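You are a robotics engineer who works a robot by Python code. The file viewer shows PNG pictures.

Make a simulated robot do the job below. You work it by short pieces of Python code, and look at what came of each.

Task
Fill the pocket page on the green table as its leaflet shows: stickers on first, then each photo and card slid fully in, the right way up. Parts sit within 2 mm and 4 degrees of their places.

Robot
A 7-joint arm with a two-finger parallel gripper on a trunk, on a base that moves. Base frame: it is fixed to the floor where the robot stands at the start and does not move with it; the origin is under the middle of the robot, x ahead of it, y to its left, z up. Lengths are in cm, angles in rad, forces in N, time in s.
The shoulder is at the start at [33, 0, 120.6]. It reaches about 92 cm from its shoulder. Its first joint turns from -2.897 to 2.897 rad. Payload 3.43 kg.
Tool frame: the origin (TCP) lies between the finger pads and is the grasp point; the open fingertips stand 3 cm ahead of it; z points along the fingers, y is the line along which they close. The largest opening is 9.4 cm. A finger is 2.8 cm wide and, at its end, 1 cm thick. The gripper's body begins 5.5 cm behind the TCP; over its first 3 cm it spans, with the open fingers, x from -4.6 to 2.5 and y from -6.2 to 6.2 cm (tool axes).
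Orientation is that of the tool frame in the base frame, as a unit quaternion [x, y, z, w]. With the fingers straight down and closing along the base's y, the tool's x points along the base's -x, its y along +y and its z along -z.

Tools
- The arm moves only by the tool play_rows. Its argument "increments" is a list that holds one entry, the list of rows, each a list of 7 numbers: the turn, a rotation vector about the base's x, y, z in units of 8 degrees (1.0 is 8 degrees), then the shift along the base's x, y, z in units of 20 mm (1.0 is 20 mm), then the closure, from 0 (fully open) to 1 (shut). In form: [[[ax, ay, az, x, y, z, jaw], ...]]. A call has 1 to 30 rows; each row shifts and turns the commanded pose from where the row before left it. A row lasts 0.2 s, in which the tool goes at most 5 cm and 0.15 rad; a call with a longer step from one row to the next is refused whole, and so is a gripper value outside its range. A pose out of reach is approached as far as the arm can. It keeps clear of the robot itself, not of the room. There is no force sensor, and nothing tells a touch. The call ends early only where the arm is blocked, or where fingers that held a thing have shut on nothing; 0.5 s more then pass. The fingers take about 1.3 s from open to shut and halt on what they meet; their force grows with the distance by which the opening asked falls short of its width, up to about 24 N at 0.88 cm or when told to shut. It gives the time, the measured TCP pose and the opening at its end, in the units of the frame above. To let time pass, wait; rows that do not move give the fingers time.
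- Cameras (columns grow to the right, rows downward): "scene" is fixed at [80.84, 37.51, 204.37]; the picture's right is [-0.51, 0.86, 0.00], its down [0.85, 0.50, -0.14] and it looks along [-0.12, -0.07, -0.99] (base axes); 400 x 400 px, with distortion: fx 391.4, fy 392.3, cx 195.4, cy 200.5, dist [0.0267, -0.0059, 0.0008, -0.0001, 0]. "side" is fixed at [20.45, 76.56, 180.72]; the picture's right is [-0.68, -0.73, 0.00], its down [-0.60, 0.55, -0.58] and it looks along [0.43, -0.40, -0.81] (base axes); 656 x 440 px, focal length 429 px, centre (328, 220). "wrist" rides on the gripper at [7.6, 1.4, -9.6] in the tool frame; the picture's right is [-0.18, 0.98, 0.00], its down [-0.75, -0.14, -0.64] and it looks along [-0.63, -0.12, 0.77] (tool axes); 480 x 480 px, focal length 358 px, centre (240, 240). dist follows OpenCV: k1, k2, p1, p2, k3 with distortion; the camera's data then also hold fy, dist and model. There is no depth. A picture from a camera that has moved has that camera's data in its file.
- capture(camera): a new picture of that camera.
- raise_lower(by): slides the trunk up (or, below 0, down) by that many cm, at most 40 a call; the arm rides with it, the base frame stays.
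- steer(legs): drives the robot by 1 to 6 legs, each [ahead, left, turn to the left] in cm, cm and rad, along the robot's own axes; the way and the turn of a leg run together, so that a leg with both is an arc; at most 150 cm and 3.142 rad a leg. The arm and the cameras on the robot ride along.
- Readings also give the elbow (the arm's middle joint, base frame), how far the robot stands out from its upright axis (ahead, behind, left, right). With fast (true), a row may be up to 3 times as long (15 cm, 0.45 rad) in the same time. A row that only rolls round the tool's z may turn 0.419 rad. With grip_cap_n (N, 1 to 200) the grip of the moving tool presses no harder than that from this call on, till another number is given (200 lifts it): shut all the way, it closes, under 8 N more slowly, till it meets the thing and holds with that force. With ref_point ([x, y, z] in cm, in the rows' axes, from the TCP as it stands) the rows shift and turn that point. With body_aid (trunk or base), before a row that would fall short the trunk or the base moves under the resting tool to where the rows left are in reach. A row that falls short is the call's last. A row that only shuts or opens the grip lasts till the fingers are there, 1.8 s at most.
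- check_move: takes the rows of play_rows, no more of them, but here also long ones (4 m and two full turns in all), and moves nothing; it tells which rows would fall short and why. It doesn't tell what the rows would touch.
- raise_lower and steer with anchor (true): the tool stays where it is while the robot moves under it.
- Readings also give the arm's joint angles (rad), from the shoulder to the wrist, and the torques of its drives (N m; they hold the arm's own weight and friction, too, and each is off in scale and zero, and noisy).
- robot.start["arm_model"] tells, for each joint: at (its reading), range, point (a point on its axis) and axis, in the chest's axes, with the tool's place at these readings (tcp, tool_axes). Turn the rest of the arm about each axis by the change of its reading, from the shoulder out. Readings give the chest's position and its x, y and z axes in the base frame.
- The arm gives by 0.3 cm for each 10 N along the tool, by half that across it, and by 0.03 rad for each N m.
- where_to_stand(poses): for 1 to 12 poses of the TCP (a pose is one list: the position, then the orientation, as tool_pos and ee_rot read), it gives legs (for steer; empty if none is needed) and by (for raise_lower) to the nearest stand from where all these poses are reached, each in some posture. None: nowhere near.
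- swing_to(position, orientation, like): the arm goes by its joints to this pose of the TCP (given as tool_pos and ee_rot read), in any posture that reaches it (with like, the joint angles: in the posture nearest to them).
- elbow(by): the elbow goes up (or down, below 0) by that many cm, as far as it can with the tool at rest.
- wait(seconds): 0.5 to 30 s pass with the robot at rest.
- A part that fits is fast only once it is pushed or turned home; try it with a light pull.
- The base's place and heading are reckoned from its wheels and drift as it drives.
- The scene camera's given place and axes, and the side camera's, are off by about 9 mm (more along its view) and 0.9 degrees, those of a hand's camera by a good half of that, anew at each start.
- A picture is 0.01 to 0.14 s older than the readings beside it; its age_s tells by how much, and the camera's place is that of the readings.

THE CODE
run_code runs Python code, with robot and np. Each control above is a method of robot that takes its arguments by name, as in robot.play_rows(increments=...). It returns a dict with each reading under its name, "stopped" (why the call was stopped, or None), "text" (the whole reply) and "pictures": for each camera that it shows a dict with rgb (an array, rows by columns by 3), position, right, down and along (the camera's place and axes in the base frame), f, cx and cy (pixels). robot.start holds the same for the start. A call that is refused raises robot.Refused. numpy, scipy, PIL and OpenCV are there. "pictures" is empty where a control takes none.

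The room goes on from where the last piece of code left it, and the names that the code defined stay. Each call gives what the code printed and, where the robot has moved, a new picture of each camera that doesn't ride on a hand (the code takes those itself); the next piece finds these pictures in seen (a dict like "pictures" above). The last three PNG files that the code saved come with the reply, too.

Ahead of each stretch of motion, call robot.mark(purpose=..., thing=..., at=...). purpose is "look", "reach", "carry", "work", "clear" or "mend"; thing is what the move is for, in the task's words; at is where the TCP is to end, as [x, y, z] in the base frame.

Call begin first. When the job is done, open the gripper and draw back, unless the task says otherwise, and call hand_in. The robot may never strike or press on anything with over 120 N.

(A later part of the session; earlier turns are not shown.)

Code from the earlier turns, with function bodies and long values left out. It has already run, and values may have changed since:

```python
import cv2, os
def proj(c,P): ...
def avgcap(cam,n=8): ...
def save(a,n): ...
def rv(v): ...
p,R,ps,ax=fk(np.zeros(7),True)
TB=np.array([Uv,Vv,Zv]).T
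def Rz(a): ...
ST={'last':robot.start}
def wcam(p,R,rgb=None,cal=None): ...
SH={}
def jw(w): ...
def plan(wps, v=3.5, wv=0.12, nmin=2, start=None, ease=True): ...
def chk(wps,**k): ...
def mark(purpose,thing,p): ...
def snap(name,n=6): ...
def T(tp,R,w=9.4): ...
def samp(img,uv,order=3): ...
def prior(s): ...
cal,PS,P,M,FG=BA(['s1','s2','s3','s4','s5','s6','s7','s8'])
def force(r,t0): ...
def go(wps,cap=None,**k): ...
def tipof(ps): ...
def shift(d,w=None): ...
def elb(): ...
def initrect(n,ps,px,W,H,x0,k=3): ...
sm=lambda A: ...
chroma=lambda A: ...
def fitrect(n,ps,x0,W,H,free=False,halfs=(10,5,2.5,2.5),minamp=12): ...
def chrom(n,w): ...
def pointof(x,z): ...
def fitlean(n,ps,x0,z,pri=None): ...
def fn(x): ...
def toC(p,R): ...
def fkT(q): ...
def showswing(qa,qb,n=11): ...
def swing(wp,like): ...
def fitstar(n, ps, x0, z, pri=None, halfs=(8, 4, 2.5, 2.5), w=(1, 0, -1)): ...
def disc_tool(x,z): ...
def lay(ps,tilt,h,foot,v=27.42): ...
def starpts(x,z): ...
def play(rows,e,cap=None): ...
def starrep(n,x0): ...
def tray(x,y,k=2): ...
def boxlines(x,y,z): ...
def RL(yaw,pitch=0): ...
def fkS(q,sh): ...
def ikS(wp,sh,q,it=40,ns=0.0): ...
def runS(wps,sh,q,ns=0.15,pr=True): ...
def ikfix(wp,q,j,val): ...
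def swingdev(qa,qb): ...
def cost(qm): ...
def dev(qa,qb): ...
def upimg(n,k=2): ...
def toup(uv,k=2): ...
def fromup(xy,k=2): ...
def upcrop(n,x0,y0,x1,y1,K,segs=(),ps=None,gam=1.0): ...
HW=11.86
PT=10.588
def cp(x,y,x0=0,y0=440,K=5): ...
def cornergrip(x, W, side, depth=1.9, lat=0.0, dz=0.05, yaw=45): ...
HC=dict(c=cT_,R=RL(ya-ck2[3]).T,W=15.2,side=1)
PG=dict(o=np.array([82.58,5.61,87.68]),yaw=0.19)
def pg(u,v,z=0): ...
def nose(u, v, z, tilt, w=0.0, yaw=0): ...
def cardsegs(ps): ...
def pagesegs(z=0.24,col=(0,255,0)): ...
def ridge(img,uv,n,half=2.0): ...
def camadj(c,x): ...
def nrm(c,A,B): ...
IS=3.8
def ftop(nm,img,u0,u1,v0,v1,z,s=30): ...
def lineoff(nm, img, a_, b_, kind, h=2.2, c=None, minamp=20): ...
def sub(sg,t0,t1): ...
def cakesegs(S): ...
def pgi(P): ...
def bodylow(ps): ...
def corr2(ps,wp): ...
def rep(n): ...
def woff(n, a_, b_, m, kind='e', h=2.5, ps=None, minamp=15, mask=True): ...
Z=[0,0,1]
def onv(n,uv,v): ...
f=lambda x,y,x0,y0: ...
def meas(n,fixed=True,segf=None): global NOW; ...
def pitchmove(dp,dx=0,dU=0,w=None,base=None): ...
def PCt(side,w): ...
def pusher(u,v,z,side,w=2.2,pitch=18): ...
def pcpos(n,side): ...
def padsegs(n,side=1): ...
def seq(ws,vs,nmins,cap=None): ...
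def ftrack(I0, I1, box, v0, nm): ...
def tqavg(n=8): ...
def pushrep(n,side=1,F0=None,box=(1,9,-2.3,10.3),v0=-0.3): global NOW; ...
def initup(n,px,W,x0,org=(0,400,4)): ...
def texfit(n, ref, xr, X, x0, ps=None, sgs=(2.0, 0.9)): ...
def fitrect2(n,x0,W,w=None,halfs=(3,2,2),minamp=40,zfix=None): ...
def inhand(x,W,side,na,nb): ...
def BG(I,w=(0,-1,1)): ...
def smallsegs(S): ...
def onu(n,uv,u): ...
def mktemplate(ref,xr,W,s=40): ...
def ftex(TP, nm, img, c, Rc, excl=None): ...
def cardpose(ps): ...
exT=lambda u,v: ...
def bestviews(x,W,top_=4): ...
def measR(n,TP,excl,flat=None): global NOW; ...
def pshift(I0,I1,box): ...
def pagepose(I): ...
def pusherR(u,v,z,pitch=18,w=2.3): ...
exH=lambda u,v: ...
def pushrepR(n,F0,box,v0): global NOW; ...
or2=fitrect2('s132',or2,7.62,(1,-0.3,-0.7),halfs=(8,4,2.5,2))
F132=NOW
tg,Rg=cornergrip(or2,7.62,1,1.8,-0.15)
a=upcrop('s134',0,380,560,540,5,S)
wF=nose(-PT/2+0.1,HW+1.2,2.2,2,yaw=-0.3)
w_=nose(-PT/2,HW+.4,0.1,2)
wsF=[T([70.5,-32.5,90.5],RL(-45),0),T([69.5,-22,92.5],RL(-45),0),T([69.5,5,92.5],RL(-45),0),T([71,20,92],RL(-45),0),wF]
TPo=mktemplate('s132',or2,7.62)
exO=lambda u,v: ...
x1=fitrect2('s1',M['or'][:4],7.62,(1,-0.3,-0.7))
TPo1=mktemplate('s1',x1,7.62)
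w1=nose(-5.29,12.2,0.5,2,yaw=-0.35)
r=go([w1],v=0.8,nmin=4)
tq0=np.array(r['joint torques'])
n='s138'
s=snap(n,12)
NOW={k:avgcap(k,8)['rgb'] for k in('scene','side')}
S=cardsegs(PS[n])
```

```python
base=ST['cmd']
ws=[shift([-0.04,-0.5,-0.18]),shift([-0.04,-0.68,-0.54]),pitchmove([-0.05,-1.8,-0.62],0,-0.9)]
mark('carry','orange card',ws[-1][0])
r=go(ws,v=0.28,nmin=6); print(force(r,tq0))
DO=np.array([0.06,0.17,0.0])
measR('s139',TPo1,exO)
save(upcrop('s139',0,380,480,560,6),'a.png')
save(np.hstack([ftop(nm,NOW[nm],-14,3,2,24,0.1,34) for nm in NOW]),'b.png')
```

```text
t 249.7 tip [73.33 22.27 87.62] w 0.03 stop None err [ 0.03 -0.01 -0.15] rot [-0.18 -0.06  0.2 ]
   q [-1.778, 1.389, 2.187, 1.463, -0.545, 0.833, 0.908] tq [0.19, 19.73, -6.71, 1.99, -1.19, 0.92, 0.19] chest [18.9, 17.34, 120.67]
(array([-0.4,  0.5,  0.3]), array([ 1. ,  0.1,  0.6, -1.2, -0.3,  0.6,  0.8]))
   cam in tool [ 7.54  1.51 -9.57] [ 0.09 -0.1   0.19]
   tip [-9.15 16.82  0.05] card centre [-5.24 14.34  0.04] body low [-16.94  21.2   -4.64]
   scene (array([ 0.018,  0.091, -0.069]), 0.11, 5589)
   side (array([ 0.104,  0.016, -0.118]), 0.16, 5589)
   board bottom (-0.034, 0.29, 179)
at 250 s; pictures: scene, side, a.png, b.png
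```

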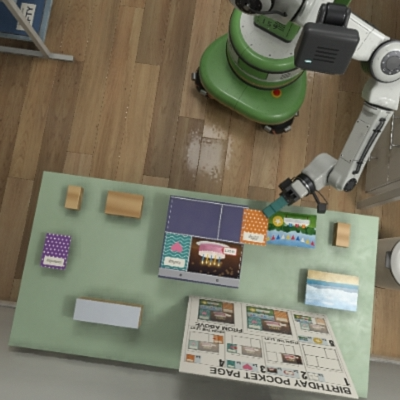

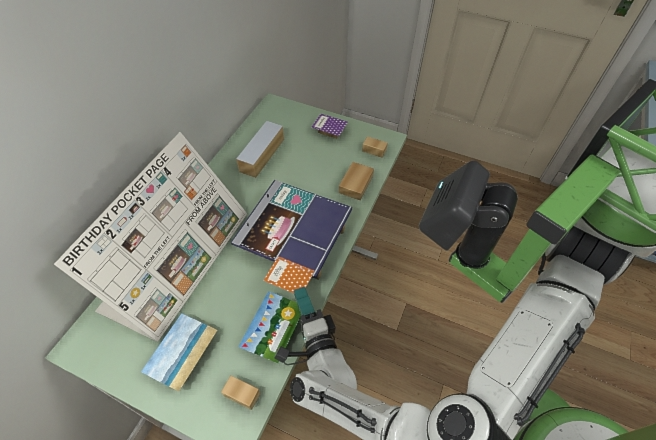

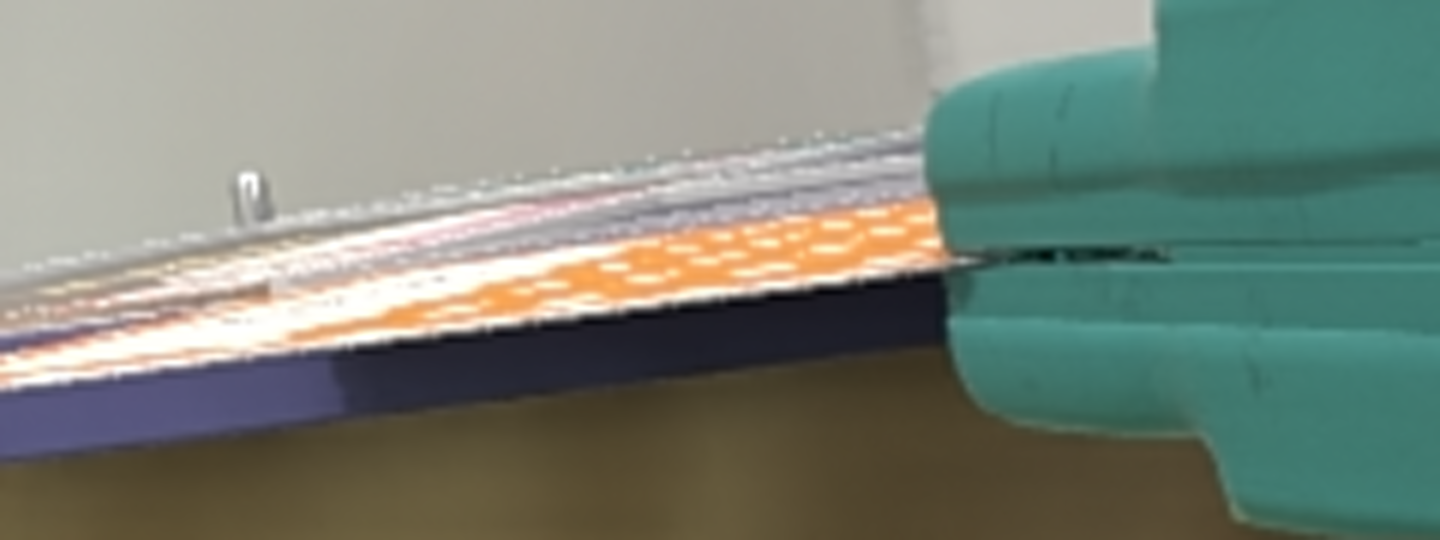

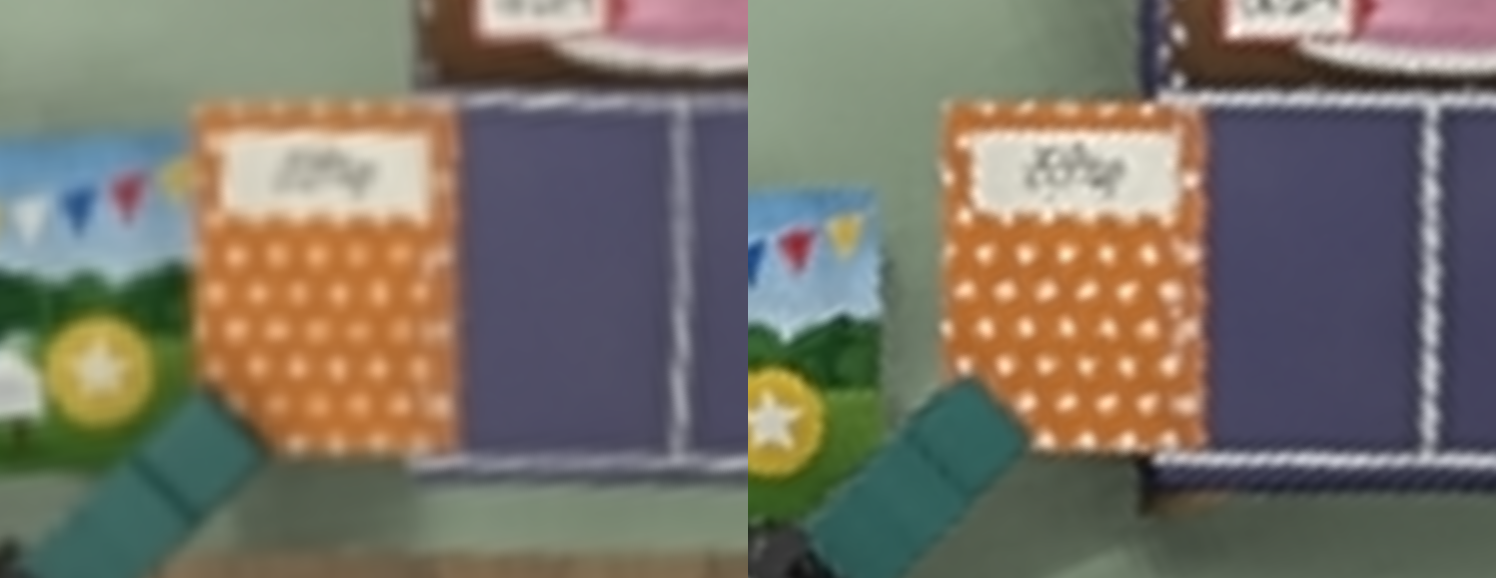

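```python
w1=pitchmove([-0.01,-3.3,-0.03],0,-0.7)
mark('carry','orange card',w1[0])
r=go([w1],v=0.7,nmin=5); f_=force(r,tq0); print(f_)
measR('s140',TPo1,exO)
def pusherL(u,v,z,pitch=18,w=2.2): return pusher(u,v,z,1,w,pitch)
ws=[pusherL(-9.3,14.2,1.25,10),pusherL(-7.3,15.3,0.8,16),pusherL(-5.3,15.5,-0.3)]
e0=shift([0,0,0],2.2); rows,e=plan(ws,v=1.2,wv=0.07,nmin=6,start=e0); p_,R_=e0[:2]; low=[]
for rw in rows:
    p_=p_+TB.T@np.array(rw[3:6])*2; R_=rv(TB.T@np.radians(8*np.array(rw[:3])))@R_; bc=p_+R_@[2.5,-4.75,-5.55]; print(pgi(p_+R_@PCt(1,2.2)).round(2),bc.round(1),pgi(p_+R_@[0,-1.1,1.2]).round(2)); low.append(bc[0]<70.0 or bc[2]>84.1)
assert abs(f_[0][1])<3 and all(low)
mark('reach','orange card',ws[-1][0])
r=play([[0,0,0,0,0,0,jw(2.2)]]+rows,e,cap=20); tq0=np.array(r['joint torques'])
w3=pusherL(-5.3,12.15,-0.18); mark('work','orange card',w3[0])
r=go([pusherL(-5.3,13.0,-0.3),w3],v=0.6,nmin=6); print(force(r,tq0)); tq1=np.array(r['joint torques'])
def pushrepL(n,TP,W,excl=None):
    global NOW
    s=snap(n,10); PS[n]=prior(s); pc=pcpos(n,1); bb=woff(n,pg(-4,HW,-1.25),pg(8,HW,-1.25),Z,h=3); print('corner',pc,'board bottom',bb,'rel z %.3f'%(pc[2]-bb[0]))
    NOW={k:avgcap(k,6)['rgb'] for k in('scene','side')}
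    for nm in NOW:
        x=ftex(TP,nm,NOW[nm],pg(-PT/2,max(pc[1]+0.15,11.45)-W/2,0),Rz(PG['yaw']),excl)[0]; sv=IS+lineoff(nm,NOW[nm],pg(-PT+1,IS,.13),pg(-1,IS,.13),'r',1.6)[0]
        print(nm,'trailing edge %.2f'%(max(pc[1]+0.15,11.45)+x[1]),'du,yaw',x[[0,2]],'seam %.2f'%sv,'cake',ftrack(F132[nm],NOW[nm],(1,9,-2.8,10.2),0,nm)[0])
pushrepL('s141',TPo1,7.62)
save(upcrop('s141',0,300,480,480,6),'a.png')
save(np.hstack([ftop(nm,NOW[nm],-14,3,-2,20,0.1,34) for nm in NOW]),'b.png')
```

```text
t 251.4 tip [73.29 18.9  87.56] w 0.03 stop None err [ 0.   -0.07 -0.17] rot [ 0.11 -0.06  0.09]
   q [-1.77, 1.368, 2.183, 1.531, -0.581, 0.761, 0.969] tq [0.55, 18.86, -6.76, 2.3, -1.08, 0.91, 0.16] chest [18.9, 17.34, 120.64]
(array([-0.8,  1.7,  0.7]), array([ 0.3, -1.2, -0.3, -1.3,  0.3,  0.6,  0.2]))
   cam in tool [ 7.58  1.57 -9.58] [0.04 0.01 0.09]
   tip [-9.16 13.49  0.01] card centre [-5.25 11.01  0.01] body low [-16.96  17.84  -4.71]
   scene (array([0.009, 0.023, 0.206]), 0.1, 5589)
   side (array([ 0.086, -0.034, -0.049]), 0.16, 5589)
   board bottom (-0.033, 0.01, 150)
[-10.12  12.79   1.24] [68.9 27.4 83.5] [-10.49  15.17  -0.87]
[-9.87 13.37  1.32] [69.  28.2 84. ] [-10.33  15.82  -0.68]
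[-9.45 14.01  1.3 ] [69.2 29.  84.5] [-10.    16.53  -0.59]
[-8.74 14.67  1.1 ] [69.7 29.8 84.9] [-9.37 17.27 -0.65]
[-7.61 15.22  0.86] [70.7 30.5 85.2] [-8.29 17.89 -0.77]
[-6.65 15.4   0.57] [71.6 30.8 85.2] [-7.37 18.1  -0.99]
[-5.86 15.48  0.09] [72.3 30.9 84.8] [-6.59 18.19 -1.44]
[-5.3 15.5 -0.3] [72.9 30.9 84.5] [-6.03 18.21 -1.82]
t 254.3 tip [77.98 22.39 86.13] w 2.23 stop None err [ 0.05  0.04 -0.23] rot [-0.23 -0.05 -0.19]
   q [-1.62, 1.55, 2.206, 1.47, -0.483, 0.585, 0.695] tq [-0.48, 21.87, -7.3, 1.26, -1.07, 0.68, 0.14] chest [18.9, 17.34, 120.64]
t 255.9 tip [77.86 19.09 86.32] w 2.23 stop None err [-0.09  0.09 -0.16] rot [-0.12 -0.12 -0.09]
   q [-1.616, 1.534, 2.176, 1.546, -0.503, 0.492, 0.731] tq [-0.55, 21.04, -7.59, 1.07, -1.01, 0.79, 0.18] chest [18.9, 17.34, 120.64]
(array([-0. ,  0.2, -0.1]), array([-0.7, -2.3, -0.9, -1.2,  1. ,  0.7,  0.8]))
   cam in tool [ 7.69  1.46 -9.44] [-0.05 -0.01 -0.06]
corner [-5.263 12.189 -0.228] board bottom (0.003, 0.02, 163) rel z -0.231
scene trailing edge 12.30 du,yaw [0.074 0.138] seam 3.93 cake [ 0.004 -0.001 -0.024]
side trailing edge 12.25 du,yaw [0.143 0.061] seam 3.93 cake [ 0.002 -0.001 -0.011]
at 256 s; pictures: scene, side, a.png, b.png
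```

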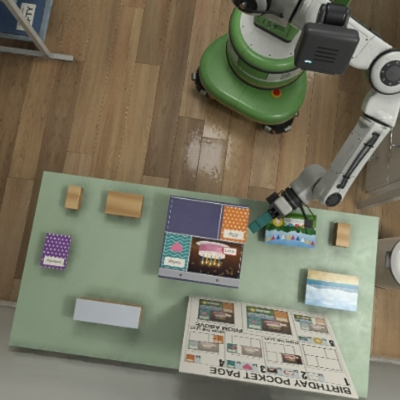

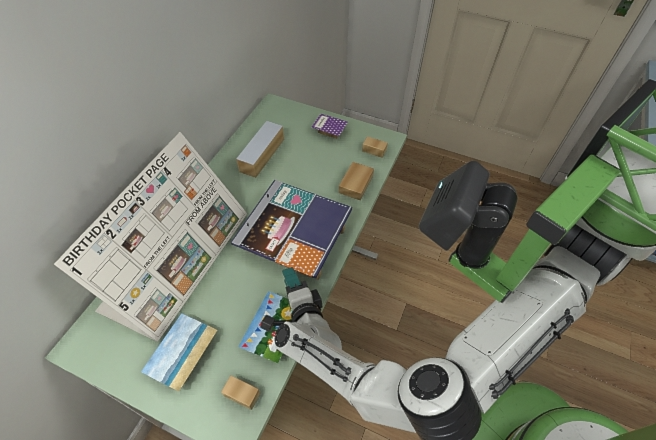

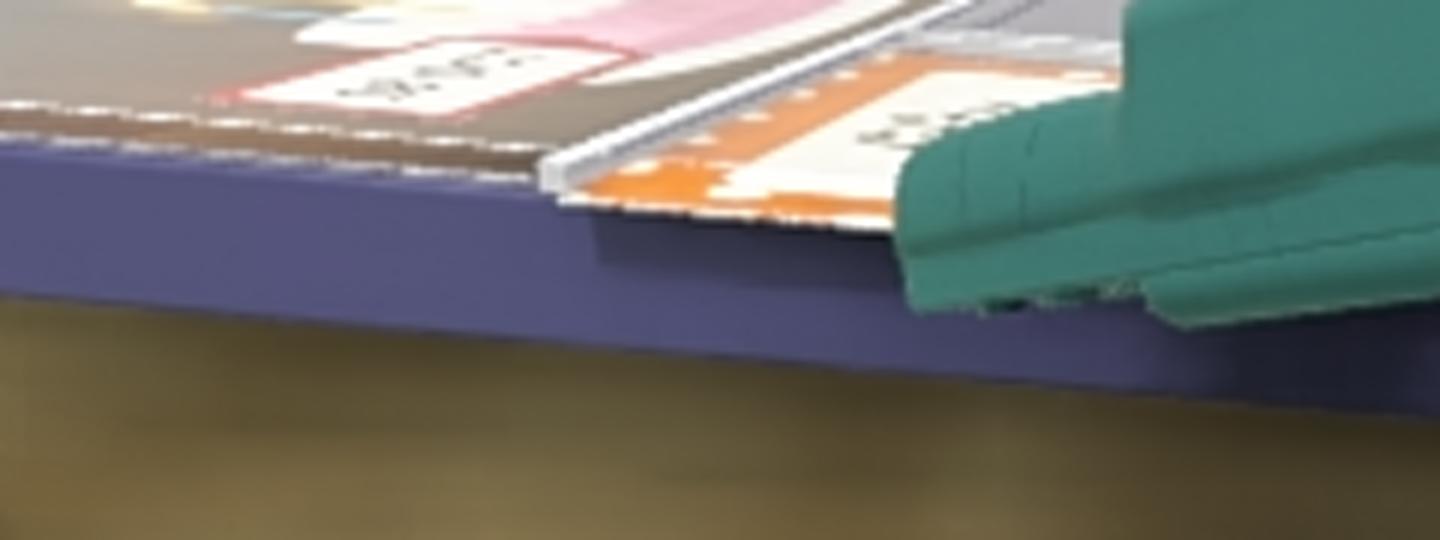

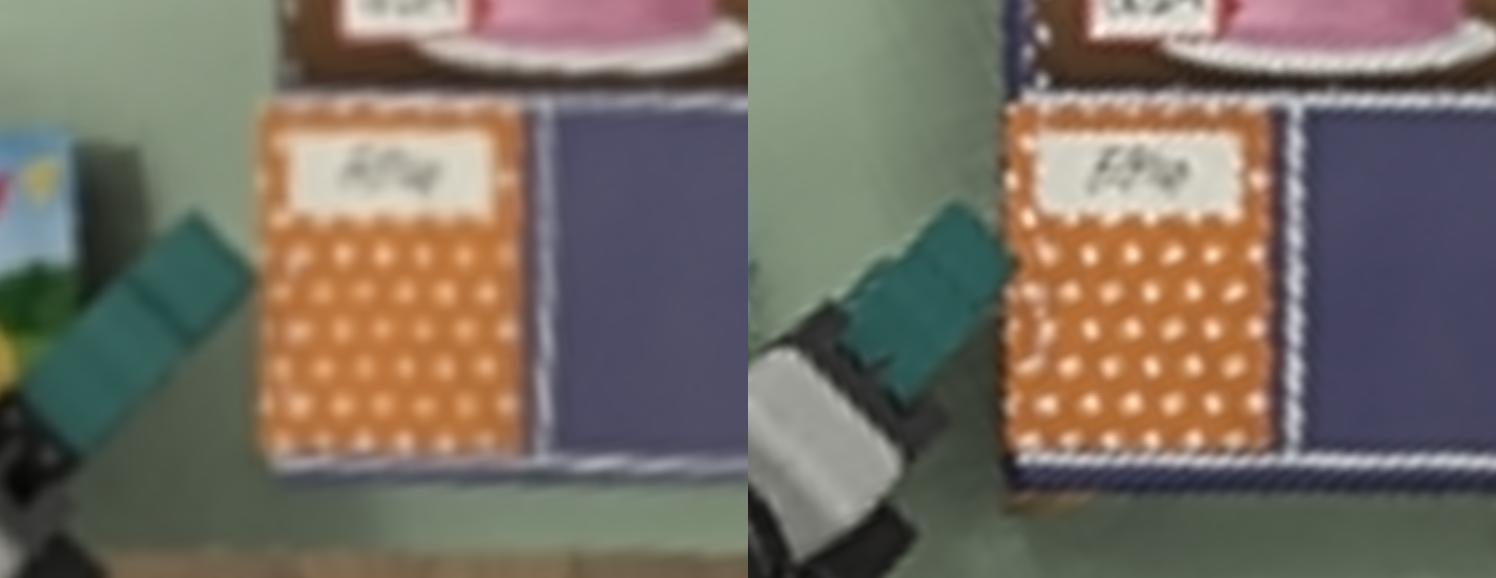

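```python
w3=pusherL(-5.3,11.58,-0.06); mark('work','orange card',w3[0])
r=go([pusherL(-5.3,12.08,-0.06),w3],v=0.15,nmin=5); print(force(r,tq1))
pushrepL('s142',TPo1,7.62)
save(upcrop('s142',0,300,480,480,6),'a.png')
```

```text
t 257.3 tip [77.91 18.59 86.37] w 2.20 stop None err [-0.04  0.16 -0.24] rot [-0.21 -0.14 -0.13]
   q [-1.616, 1.531, 2.173, 1.557, -0.506, 0.48, 0.735] tq [0.28, 19.77, -7.77, 1.86, -0.95, 0.8, 0.19] chest [18.89, 17.35, 120.65]
(array([-1.1,  2. ,  1.2]), array([-1.1, -1.3, -1. ,  0.7,  0.7, -0.4,  0.2]))
   cam in tool [ 7.61  1.44 -9.63] [-0.04  0.03  0.09]
corner [-5.323 11.733 -0.204] board bottom (-0.021, -0.01, 155) rel z -0.183
scene trailing edge 11.80 du,yaw [0.061 0.534] seam 3.64 cake [-0.003 -0.123  0.346]
side trailing edge 11.76 du,yaw [0.119 0.31 ] seam 3.71 cake [-0.004 -0.121  0.329]
at 257 s; pictures: scene, side, a.png
```

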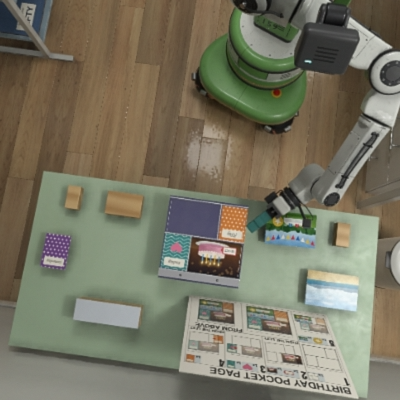

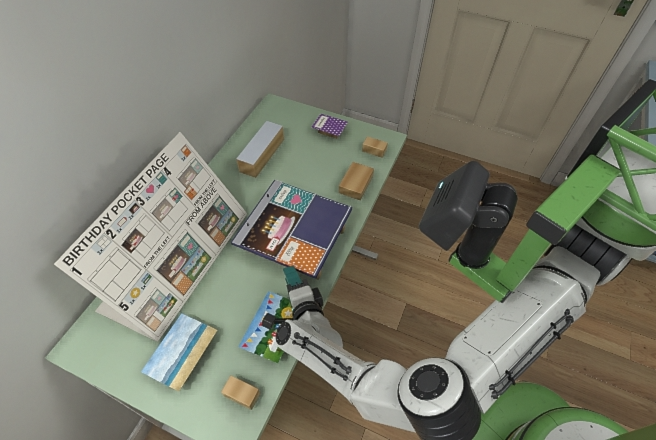

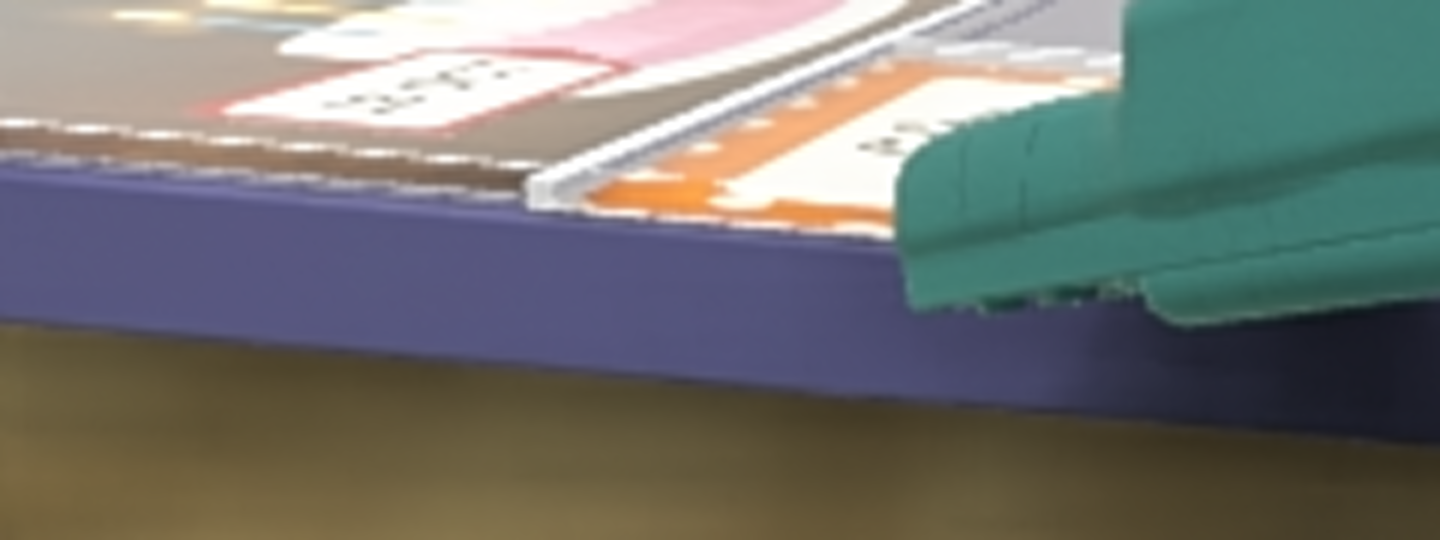

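```python
w3=pusherL(-5.3,11.56,-0.005)
r=go([pusherL(-5.3,11.72,-0.01),w3],v=0.08,nmin=4); print(force(r,tq1))
pushrepL('s143',TPo1,7.62)
```

```text
t 258.5 tip [77.94 18.46 86.35] w 2.20 stop None err [-0.01  0.05 -0.3 ] rot [-0.12 -0.12 -0.09]
   q [-1.614, 1.532, 2.171, 1.56, -0.506, 0.476, 0.735] tq [-0.38, 20.51, -7.19, 1.11, -0.95, 0.6, 0.22] chest [18.9, 17.33, 120.64]
(array([-0.5,  0.4,  1.3]), array([-0.3, -0.3, -0. ,  0.3, -0.3, -0.2,  0.8]))
   cam in tool [ 7.64  1.56 -9.48] [-0.17 -0.08 -0.01]
corner [-5.239 11.546 -0.161] board bottom (-0.019, 0.01, 154) rel z -0.142
scene trailing edge 11.68 du,yaw [0.067 0.469] seam 3.61 cake [ 0.005 -0.135  0.451]
side trailing edge 11.65 du,yaw [0.128 0.368] seam 3.65 cake [ 0.006 -0.139  0.424]
at 259 s; pictures: scene, side
```

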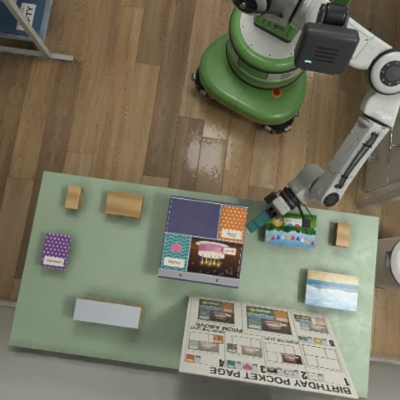

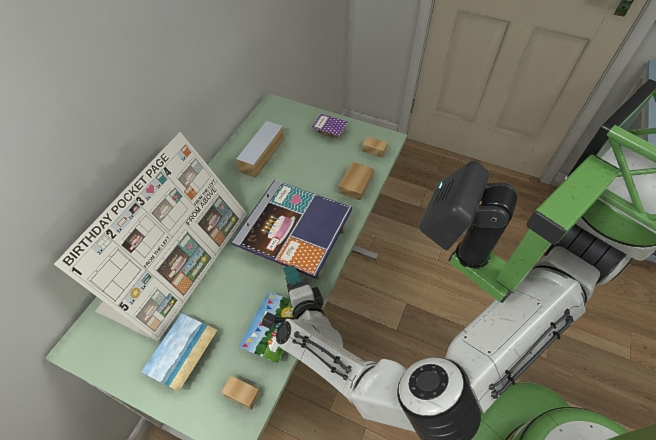

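```python
w3=pusherL(-5.3,11.36,0.015)
r=go([w3],v=0.1,nmin=3); print(force(r,tq1))
pushrepL('s144',TPo1,7.62)
```

```text
t 259.3 tip [78.   18.31 86.45] w 2.21 stop None err [ 0.04  0.09 -0.22] rot [-0.12 -0.12 -0.09]
   q [-1.616, 1.531, 2.169, 1.564, -0.506, 0.471, 0.735] tq [0.44, 21.54, -7.42, 1.14, -1.03, 0.79, 0.12] chest [18.9, 17.34, 120.64]
(array([-0.7,  0.8,  0.6]), array([ 1.6,  2.4,  1. , -0.4, -0.1,  0.2, -1.2]))
   cam in tool [ 7.47  1.46 -9.64] [-0.16 -0.09 -0.06]
corner [-5.287 11.427 -0.101] board bottom (0.006, -0.06, 152) rel z -0.107
scene trailing edge 11.57 du,yaw [0.062 0.498] seam 3.61 cake [ 0.005 -0.135  0.448]
side trailing edge 11.53 du,yaw [0.129 0.364] seam 3.64 cake [ 0.006 -0.139  0.425]
at 259 s; pictures: scene, side
```

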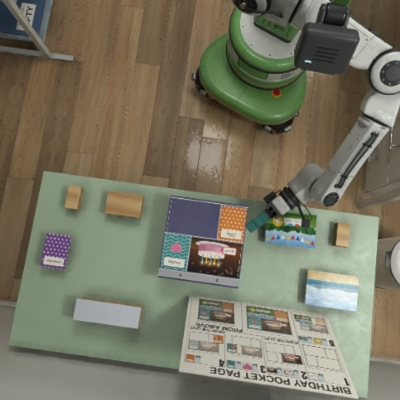

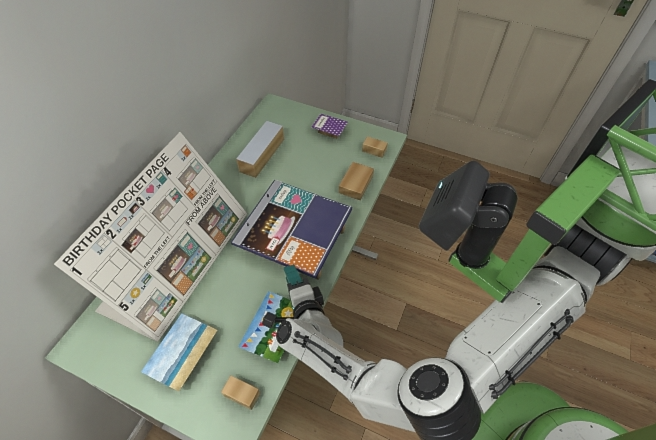

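```python
import inspect
w_=pusherL(-5.3,11.07,-0.01); mark('work','orange card "fifty"',w_[0])
r=go([w_],v=0.1,nmin=3); print(force(r,tq1)); pushrepL('s145',TPo1,7.62)
```

```text
t 260.4 tip [77.93 17.99 86.59] w 2.24 stop None err [-0.02  0.07 -0.07] rot [-0.27 -0.15 -0.08]
   q [-1.614, 1.527, 2.166, 1.569, -0.508, 0.464, 0.738] tq [0.03, 19.97, -7.02, 1.34, -0.77, 0.58, 0.17] chest [18.9, 17.34, 120.64]
(array([-0.6,  1.2,  2.2]), array([-0.4, -0.5, -0.8,  0.1,  1.1, -0. , -0.2]))
   cam in tool [ 7.68  1.41 -9.53] [-0.01 -0.01  0.12]
corner [-5.255 11.109 -0.022] board bottom (0.082, 0.03, 148) rel z -0.104
scene trailing edge 11.54 du,yaw [0.068 0.479] seam 3.61 cake [ 0.005 -0.136  0.447]
side trailing edge 11.51 du,yaw [0.13 0.31] seam 3.65 cake [ 0.004 -0.137  0.423]
at 260 s; pictures: scene, side
```

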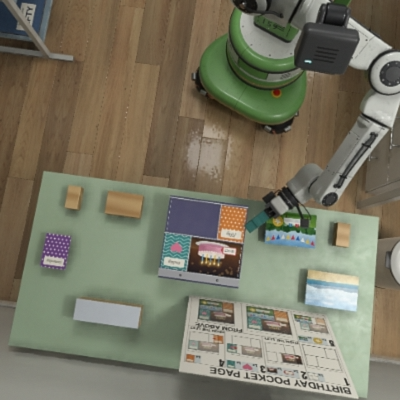

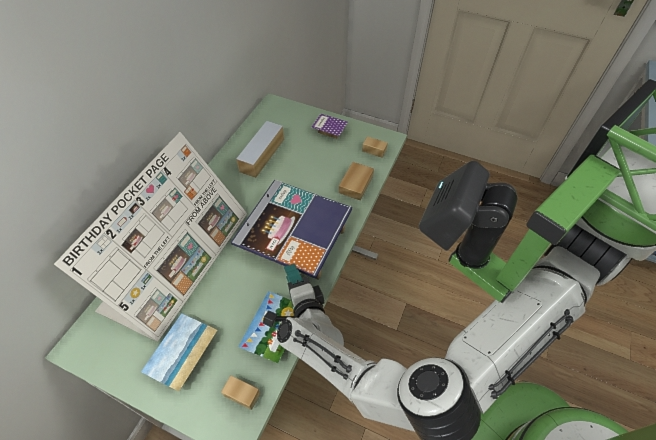

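```python
print([k for k in SH][-8:])
for n in ['s142','s143','s144','s145']: print(n,pcpos(n,1),SH[n]['r']['gripper_width'])
save(np.hstack([upcrop(n,0,0,960,960,2) for n in['s144','s145']]),'a.png')
print(toup(proj(wcam(*PS['s145']),np.array([pg(*pcpos('s145',1))])),2))
```

```text
['s138', 's139', 's140', 's141', 's142', 's143', 's144', 's145']
s142 [-5.323 11.733 -0.204] 2.2
s143 [-5.239 11.546 -0.161] 2.2
s144 [-5.287 11.427 -0.101] 2.21
s145 [-5.255 11.109 -0.022] 2.24
[[421.755199   392.38785214]]
at 260 s; pictures: a.png
```

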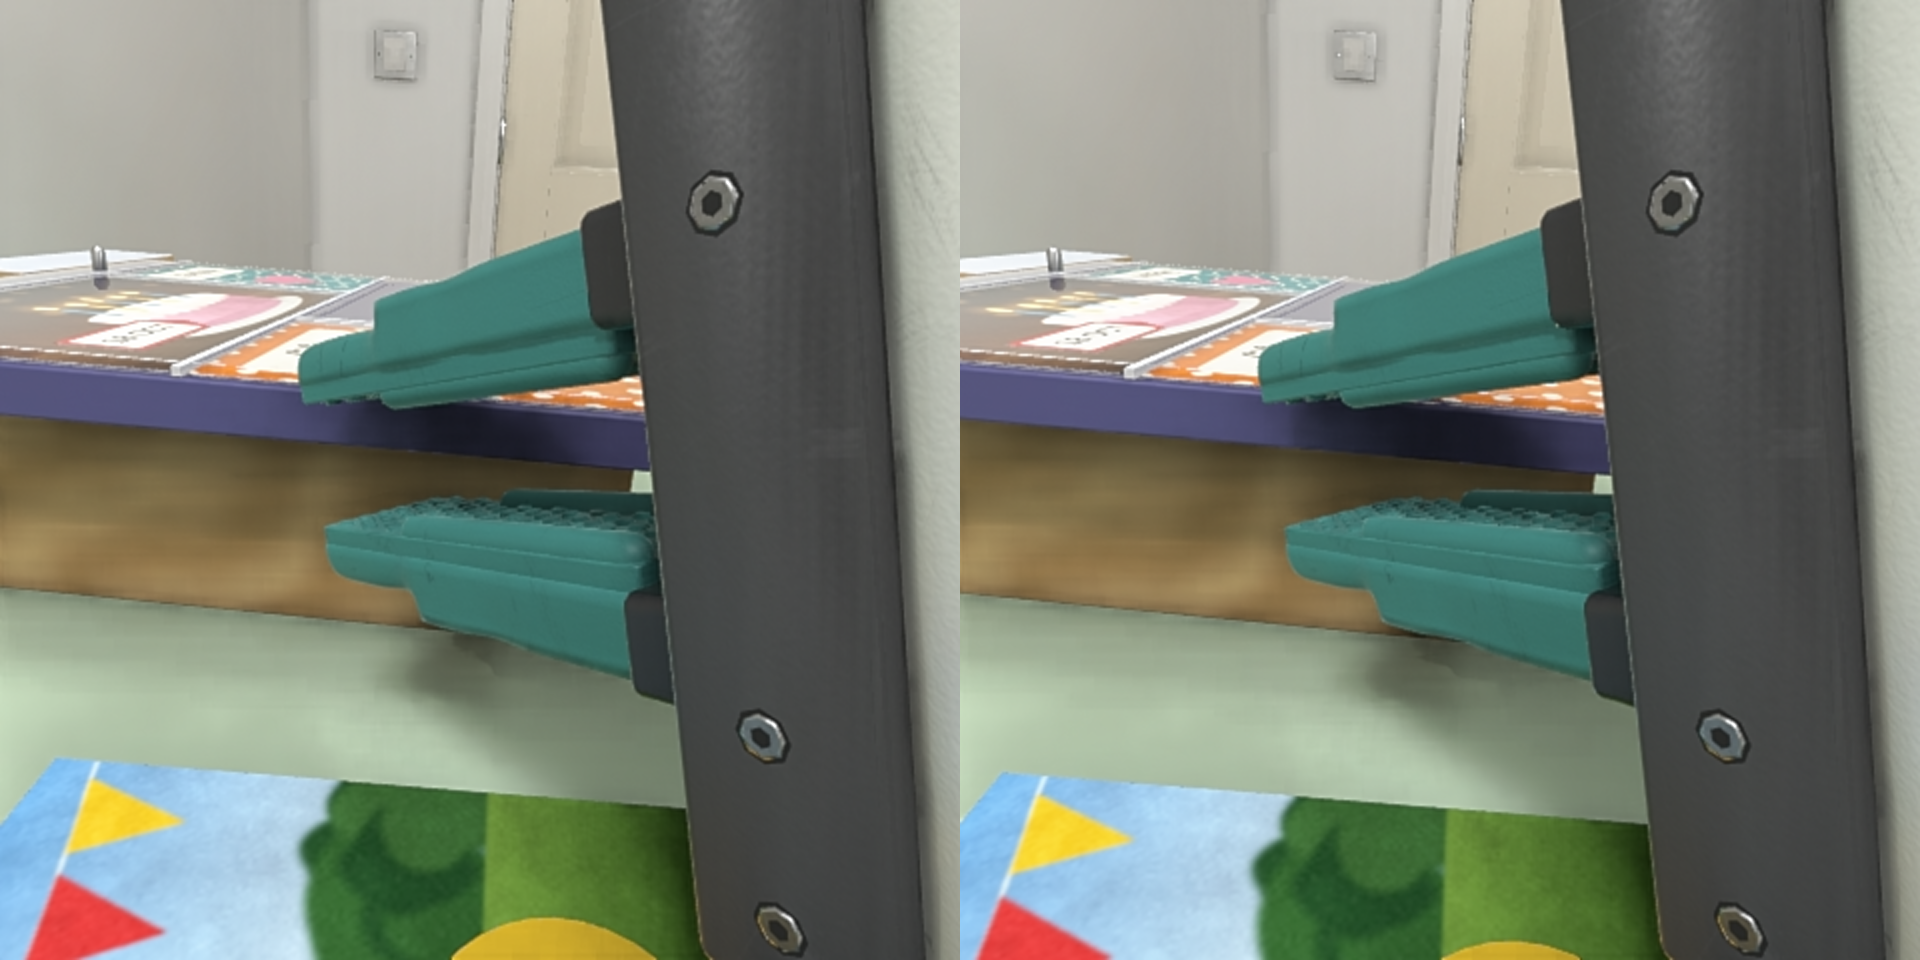

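```python
save(np.vstack([upcrop(n,0,320,320,410,12) for n in['s144','s145']]+[upcrop(n,330,350,650,440,12) for n in['s144','s145']]),'a.png')
NOW={k:avgcap(k,12)['rgb'] for k in('scene','side')}
save(np.hstack([ftop(nm,NOW[nm],-12,12,-6,14,0.05,40) for nm in NOW]),'b.png')
```

```text
at 260 s; pictures: b.png
```

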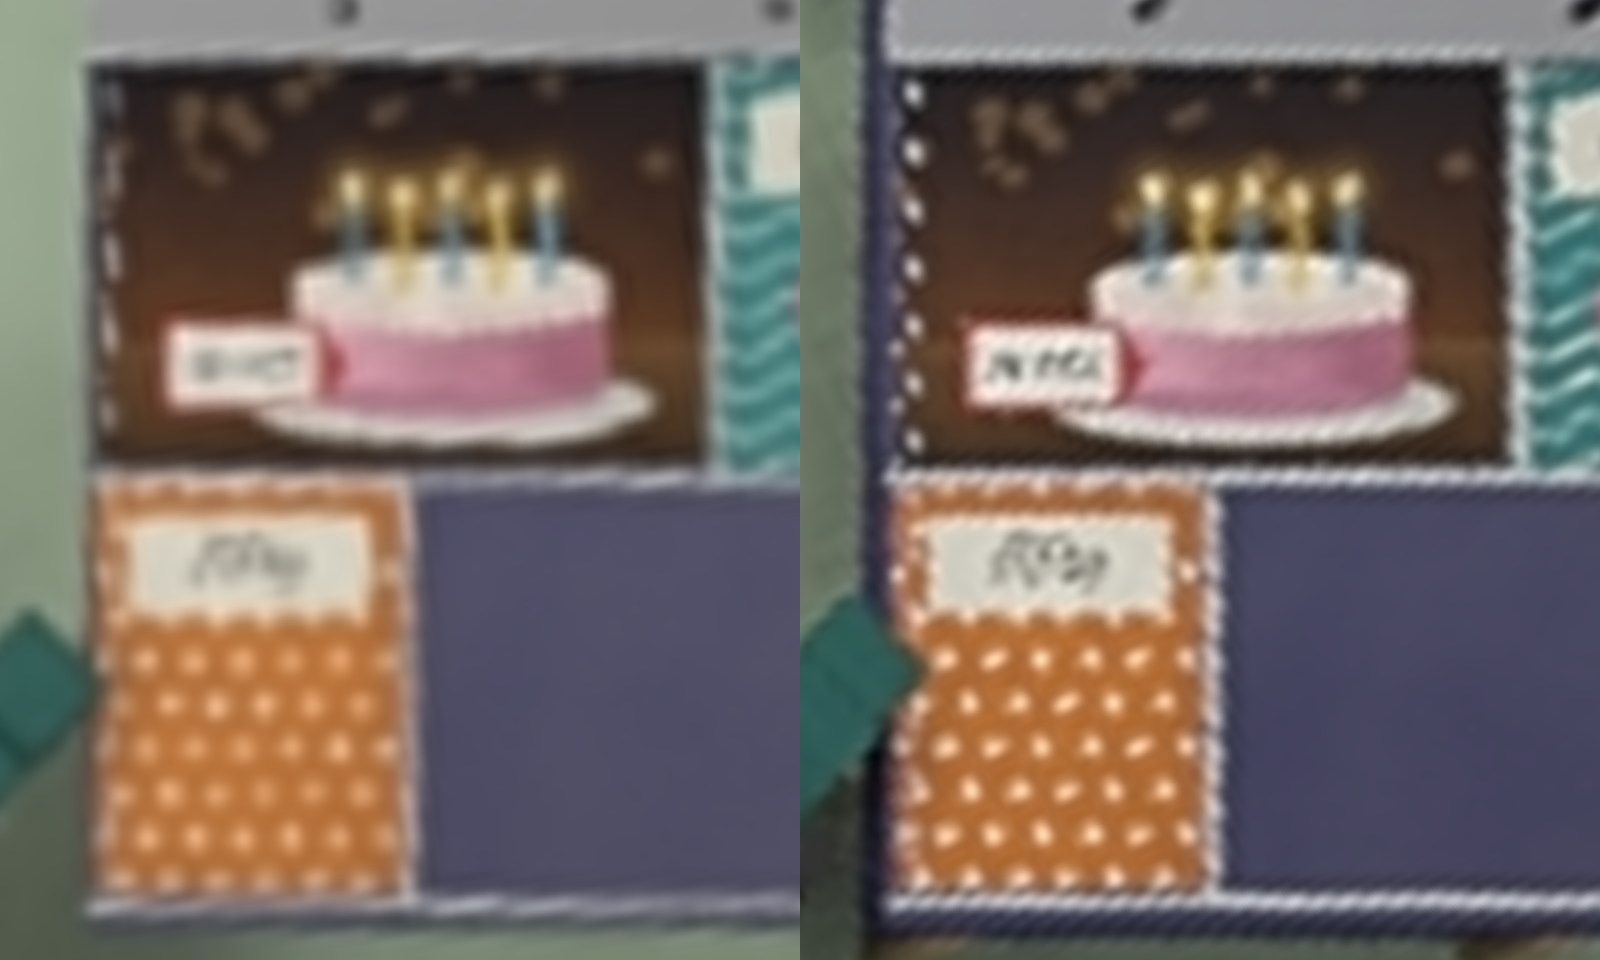

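```python
save(np.vstack([upcrop(n,0,330,320,400,11) for n in['s144','s145']]+[upcrop(n,330,360,650,430,11) for n in['s144','s145']]),'c.png')
```

```text
at 260 s; pictures: c.png
```

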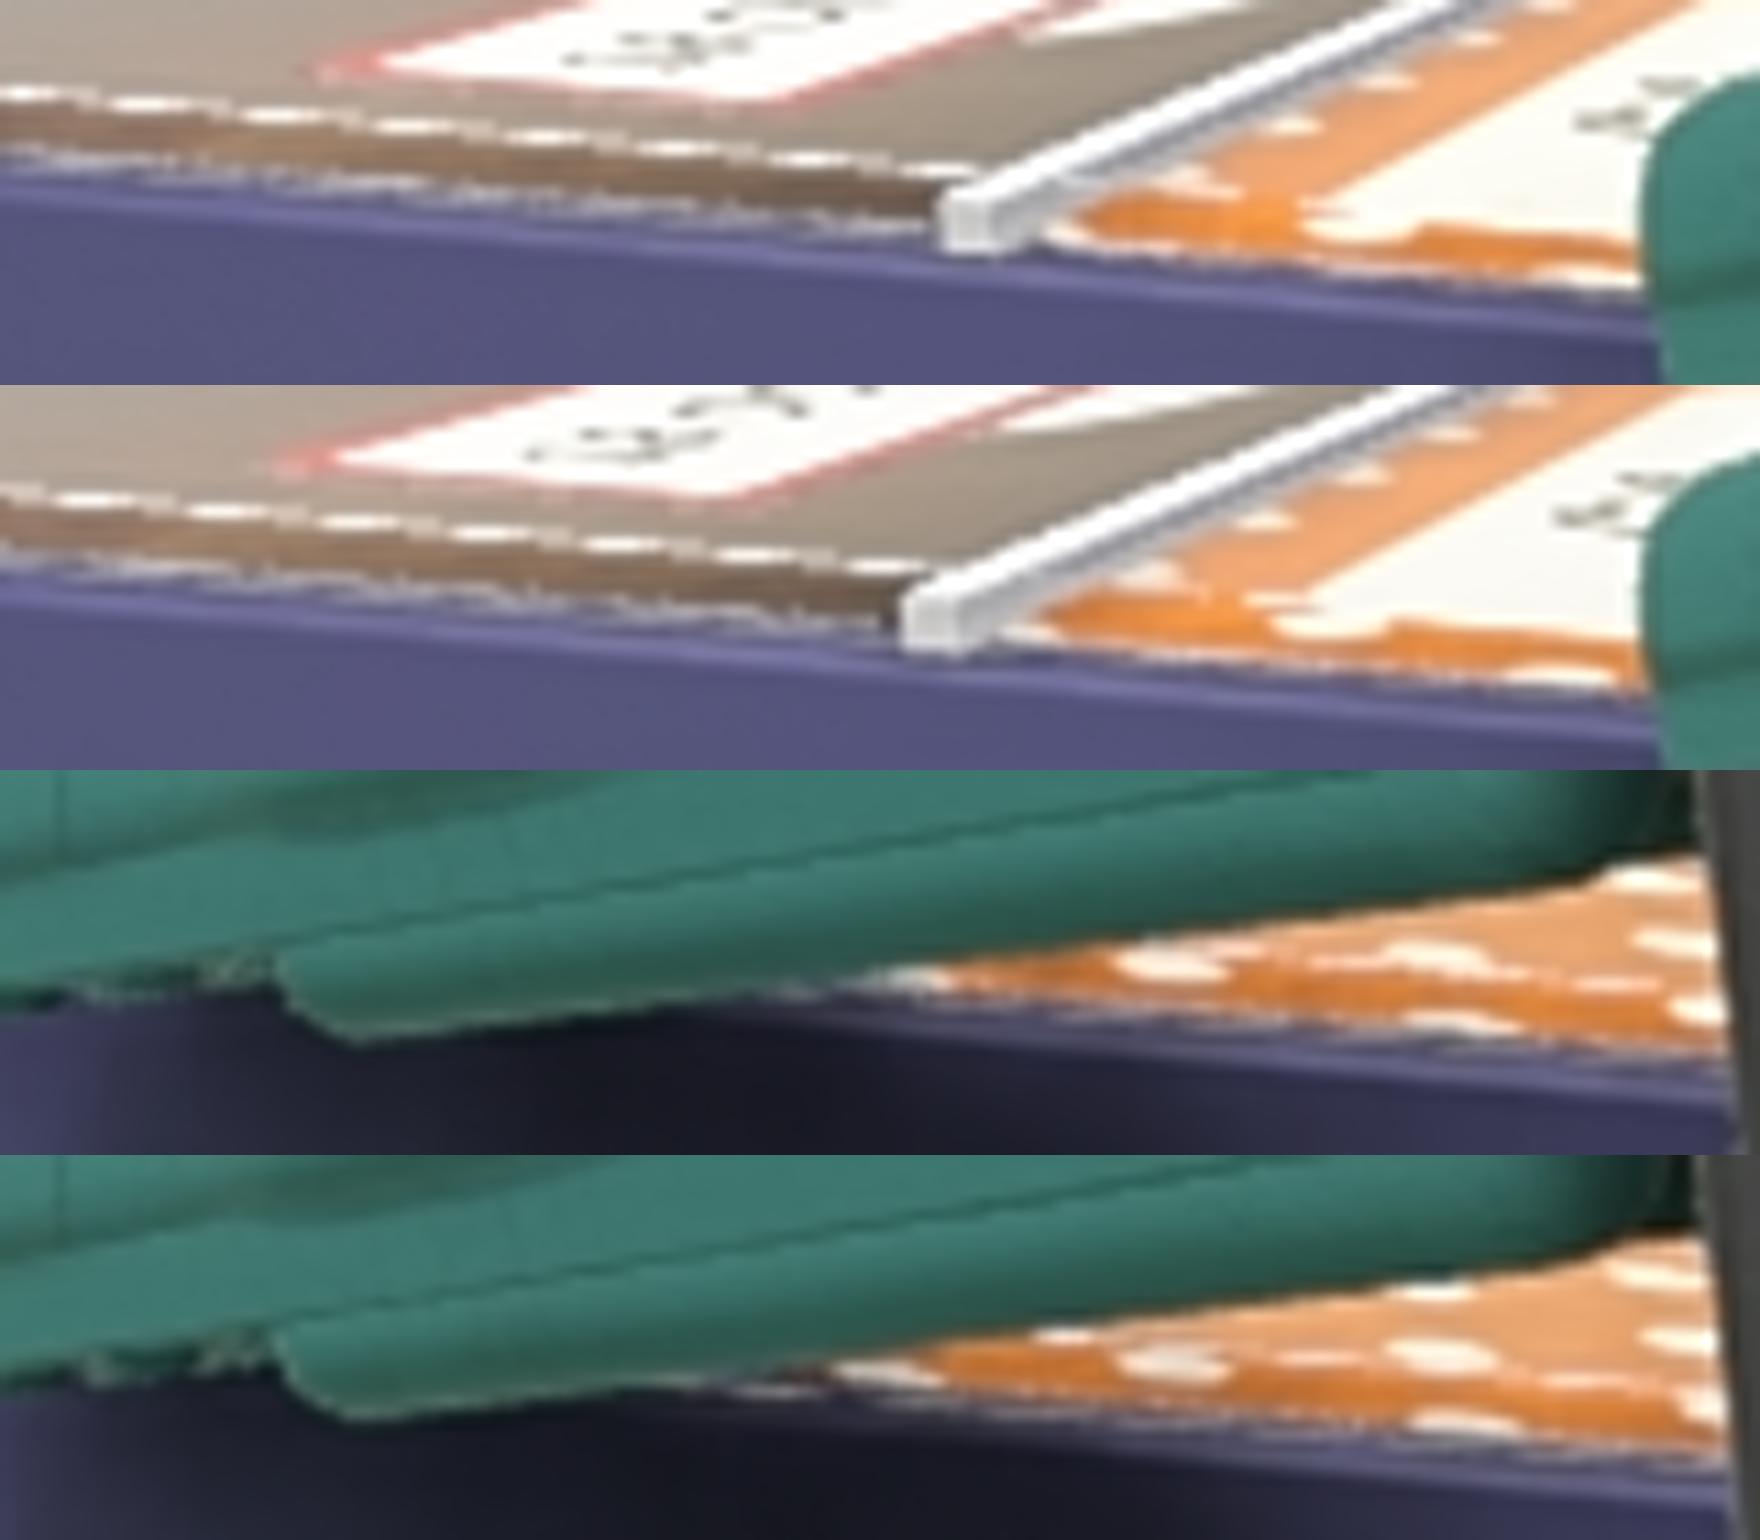

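```python
import matplotlib; matplotlib.use('Agg'); import matplotlib.pyplot as plt
def vprof(n,u0,u1,vs,z=0.08,ps=None):
    us=np.arange(u0,u1,0.02); c=wcam(*(ps or PS[n])); out=[]
    for v in vs:
        X=np.array([pg(u,v,z) for u in us]); out.append(samp(SH[n]['rgb'],proj(c,X),1).mean(0))
    return np.array(out)
vs=np.arange(9.8,12.6,0.02)
fig,ax=plt.subplots(2,1,figsize=(16,12))
for a,n in zip(ax,['s144','s145']):
    for (u0,u1,col) in [(3,5.5,'k'),(0.5,3,'b'),(-2.2,-0.4,'r'),(-10.0,-8.5,'m')]:
        P=vprof(n,u0,u1,vs); a.plot(vs,P[:,2],col+'-',label='B %g..%g'%(u0,u1)); a.plot(vs,P[:,0],col+':')
    a.legend(); a.grid(); a.set_xticks(np.arange(9.8,12.6,0.1))
plt.tight_layout(); plt.savefig('a.png'); plt.close()
print(toup(proj(wcam(*PS['s145']),np.array([pg(u,11.5,0.08) for u in(5.5,3,0.5,-0.4,-2.2,-8.5,-10)])),2).round())
```

```text
Traceback (most recent call last):
  File "code201", line 1, in <module>
    import matplotlib; matplotlib.use('Agg'); import matplotlib.pyplot as plt
    ^^^^^^^^^^^^^^^^^
ModuleNotFoundError: No module named 'matplotlib'
at 260 s; pictures: none, as the robot has not moved
```

```python
def vprof(n,u0,u1,vs,z=0.08,ps=None):
    us=np.arange(u0,u1,0.02); c=wcam(*(ps or PS[n])); out=[]
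    X0=np.array([pg(u,0,z) for u in us]); dv=pg(0,1,0)-pg(0,0,0)
    for v in vs: out.append(samp(SH[n]['rgb'],proj(c,X0+v*dv),1).mean(0))
    return np.array(out)
def plotp(vs,curves,W=1600,H=450):
    im=np.full((H,W,3),255,np.uint8); fx=lambda v:(np.asarray(v)-vs[0])/(vs[-1]-vs[0])*(W-1)
    for v in np.arange(np.ceil(min(vs)*10),max(vs)*10)/10:
        x=int(fx(v)); cv2.line(im,(x,0),(x,H),(220,220,220),1); cv2.putText(im,'%.1f'%v,(x-18,H-5),0,0.45,(0,0,0),1)
    for y,col in curves: cv2.polylines(im,[np.c_[fx(vs),H-20-np.asarray(y)/260*(H-25)].astype(np.int32)],False,col,2,cv2.LINE_AA)
    return im
vs=np.arange(9.8,12.6,0.02); ims=[]
for n in ['s144','s145']:
    cs=[]
    for (u0,u1,col) in [(3,5.5,(0,0,0)),(0.5,3,(0,0,255)),(-2.2,-0.4,(255,0,0)),(-10.0,-8.5,(200,0,200))]:
        P=vprof(n,u0,u1,vs); cs+=[(P[:,2],col),(P[:,0],tuple(int(150+c*0.4) for c in col))]
    ims.append(plotp(vs,cs))
save(np.vstack(ims),'d.png')
print(toup(proj(wcam(*PS['s145']),np.array([pg(u,11.5,0.08) for u in(5.5,3,0.5,-0.4,-2.2,-8.5,-10)])),2).round())
```

```text
[[-79. 350.]
 [ 34. 359.]
 [149. 369.]
 [190. 373.]
 [274. 380.]
 [576. 405.]
 [650. 411.]]
at 260 s; pictures: d.png
```

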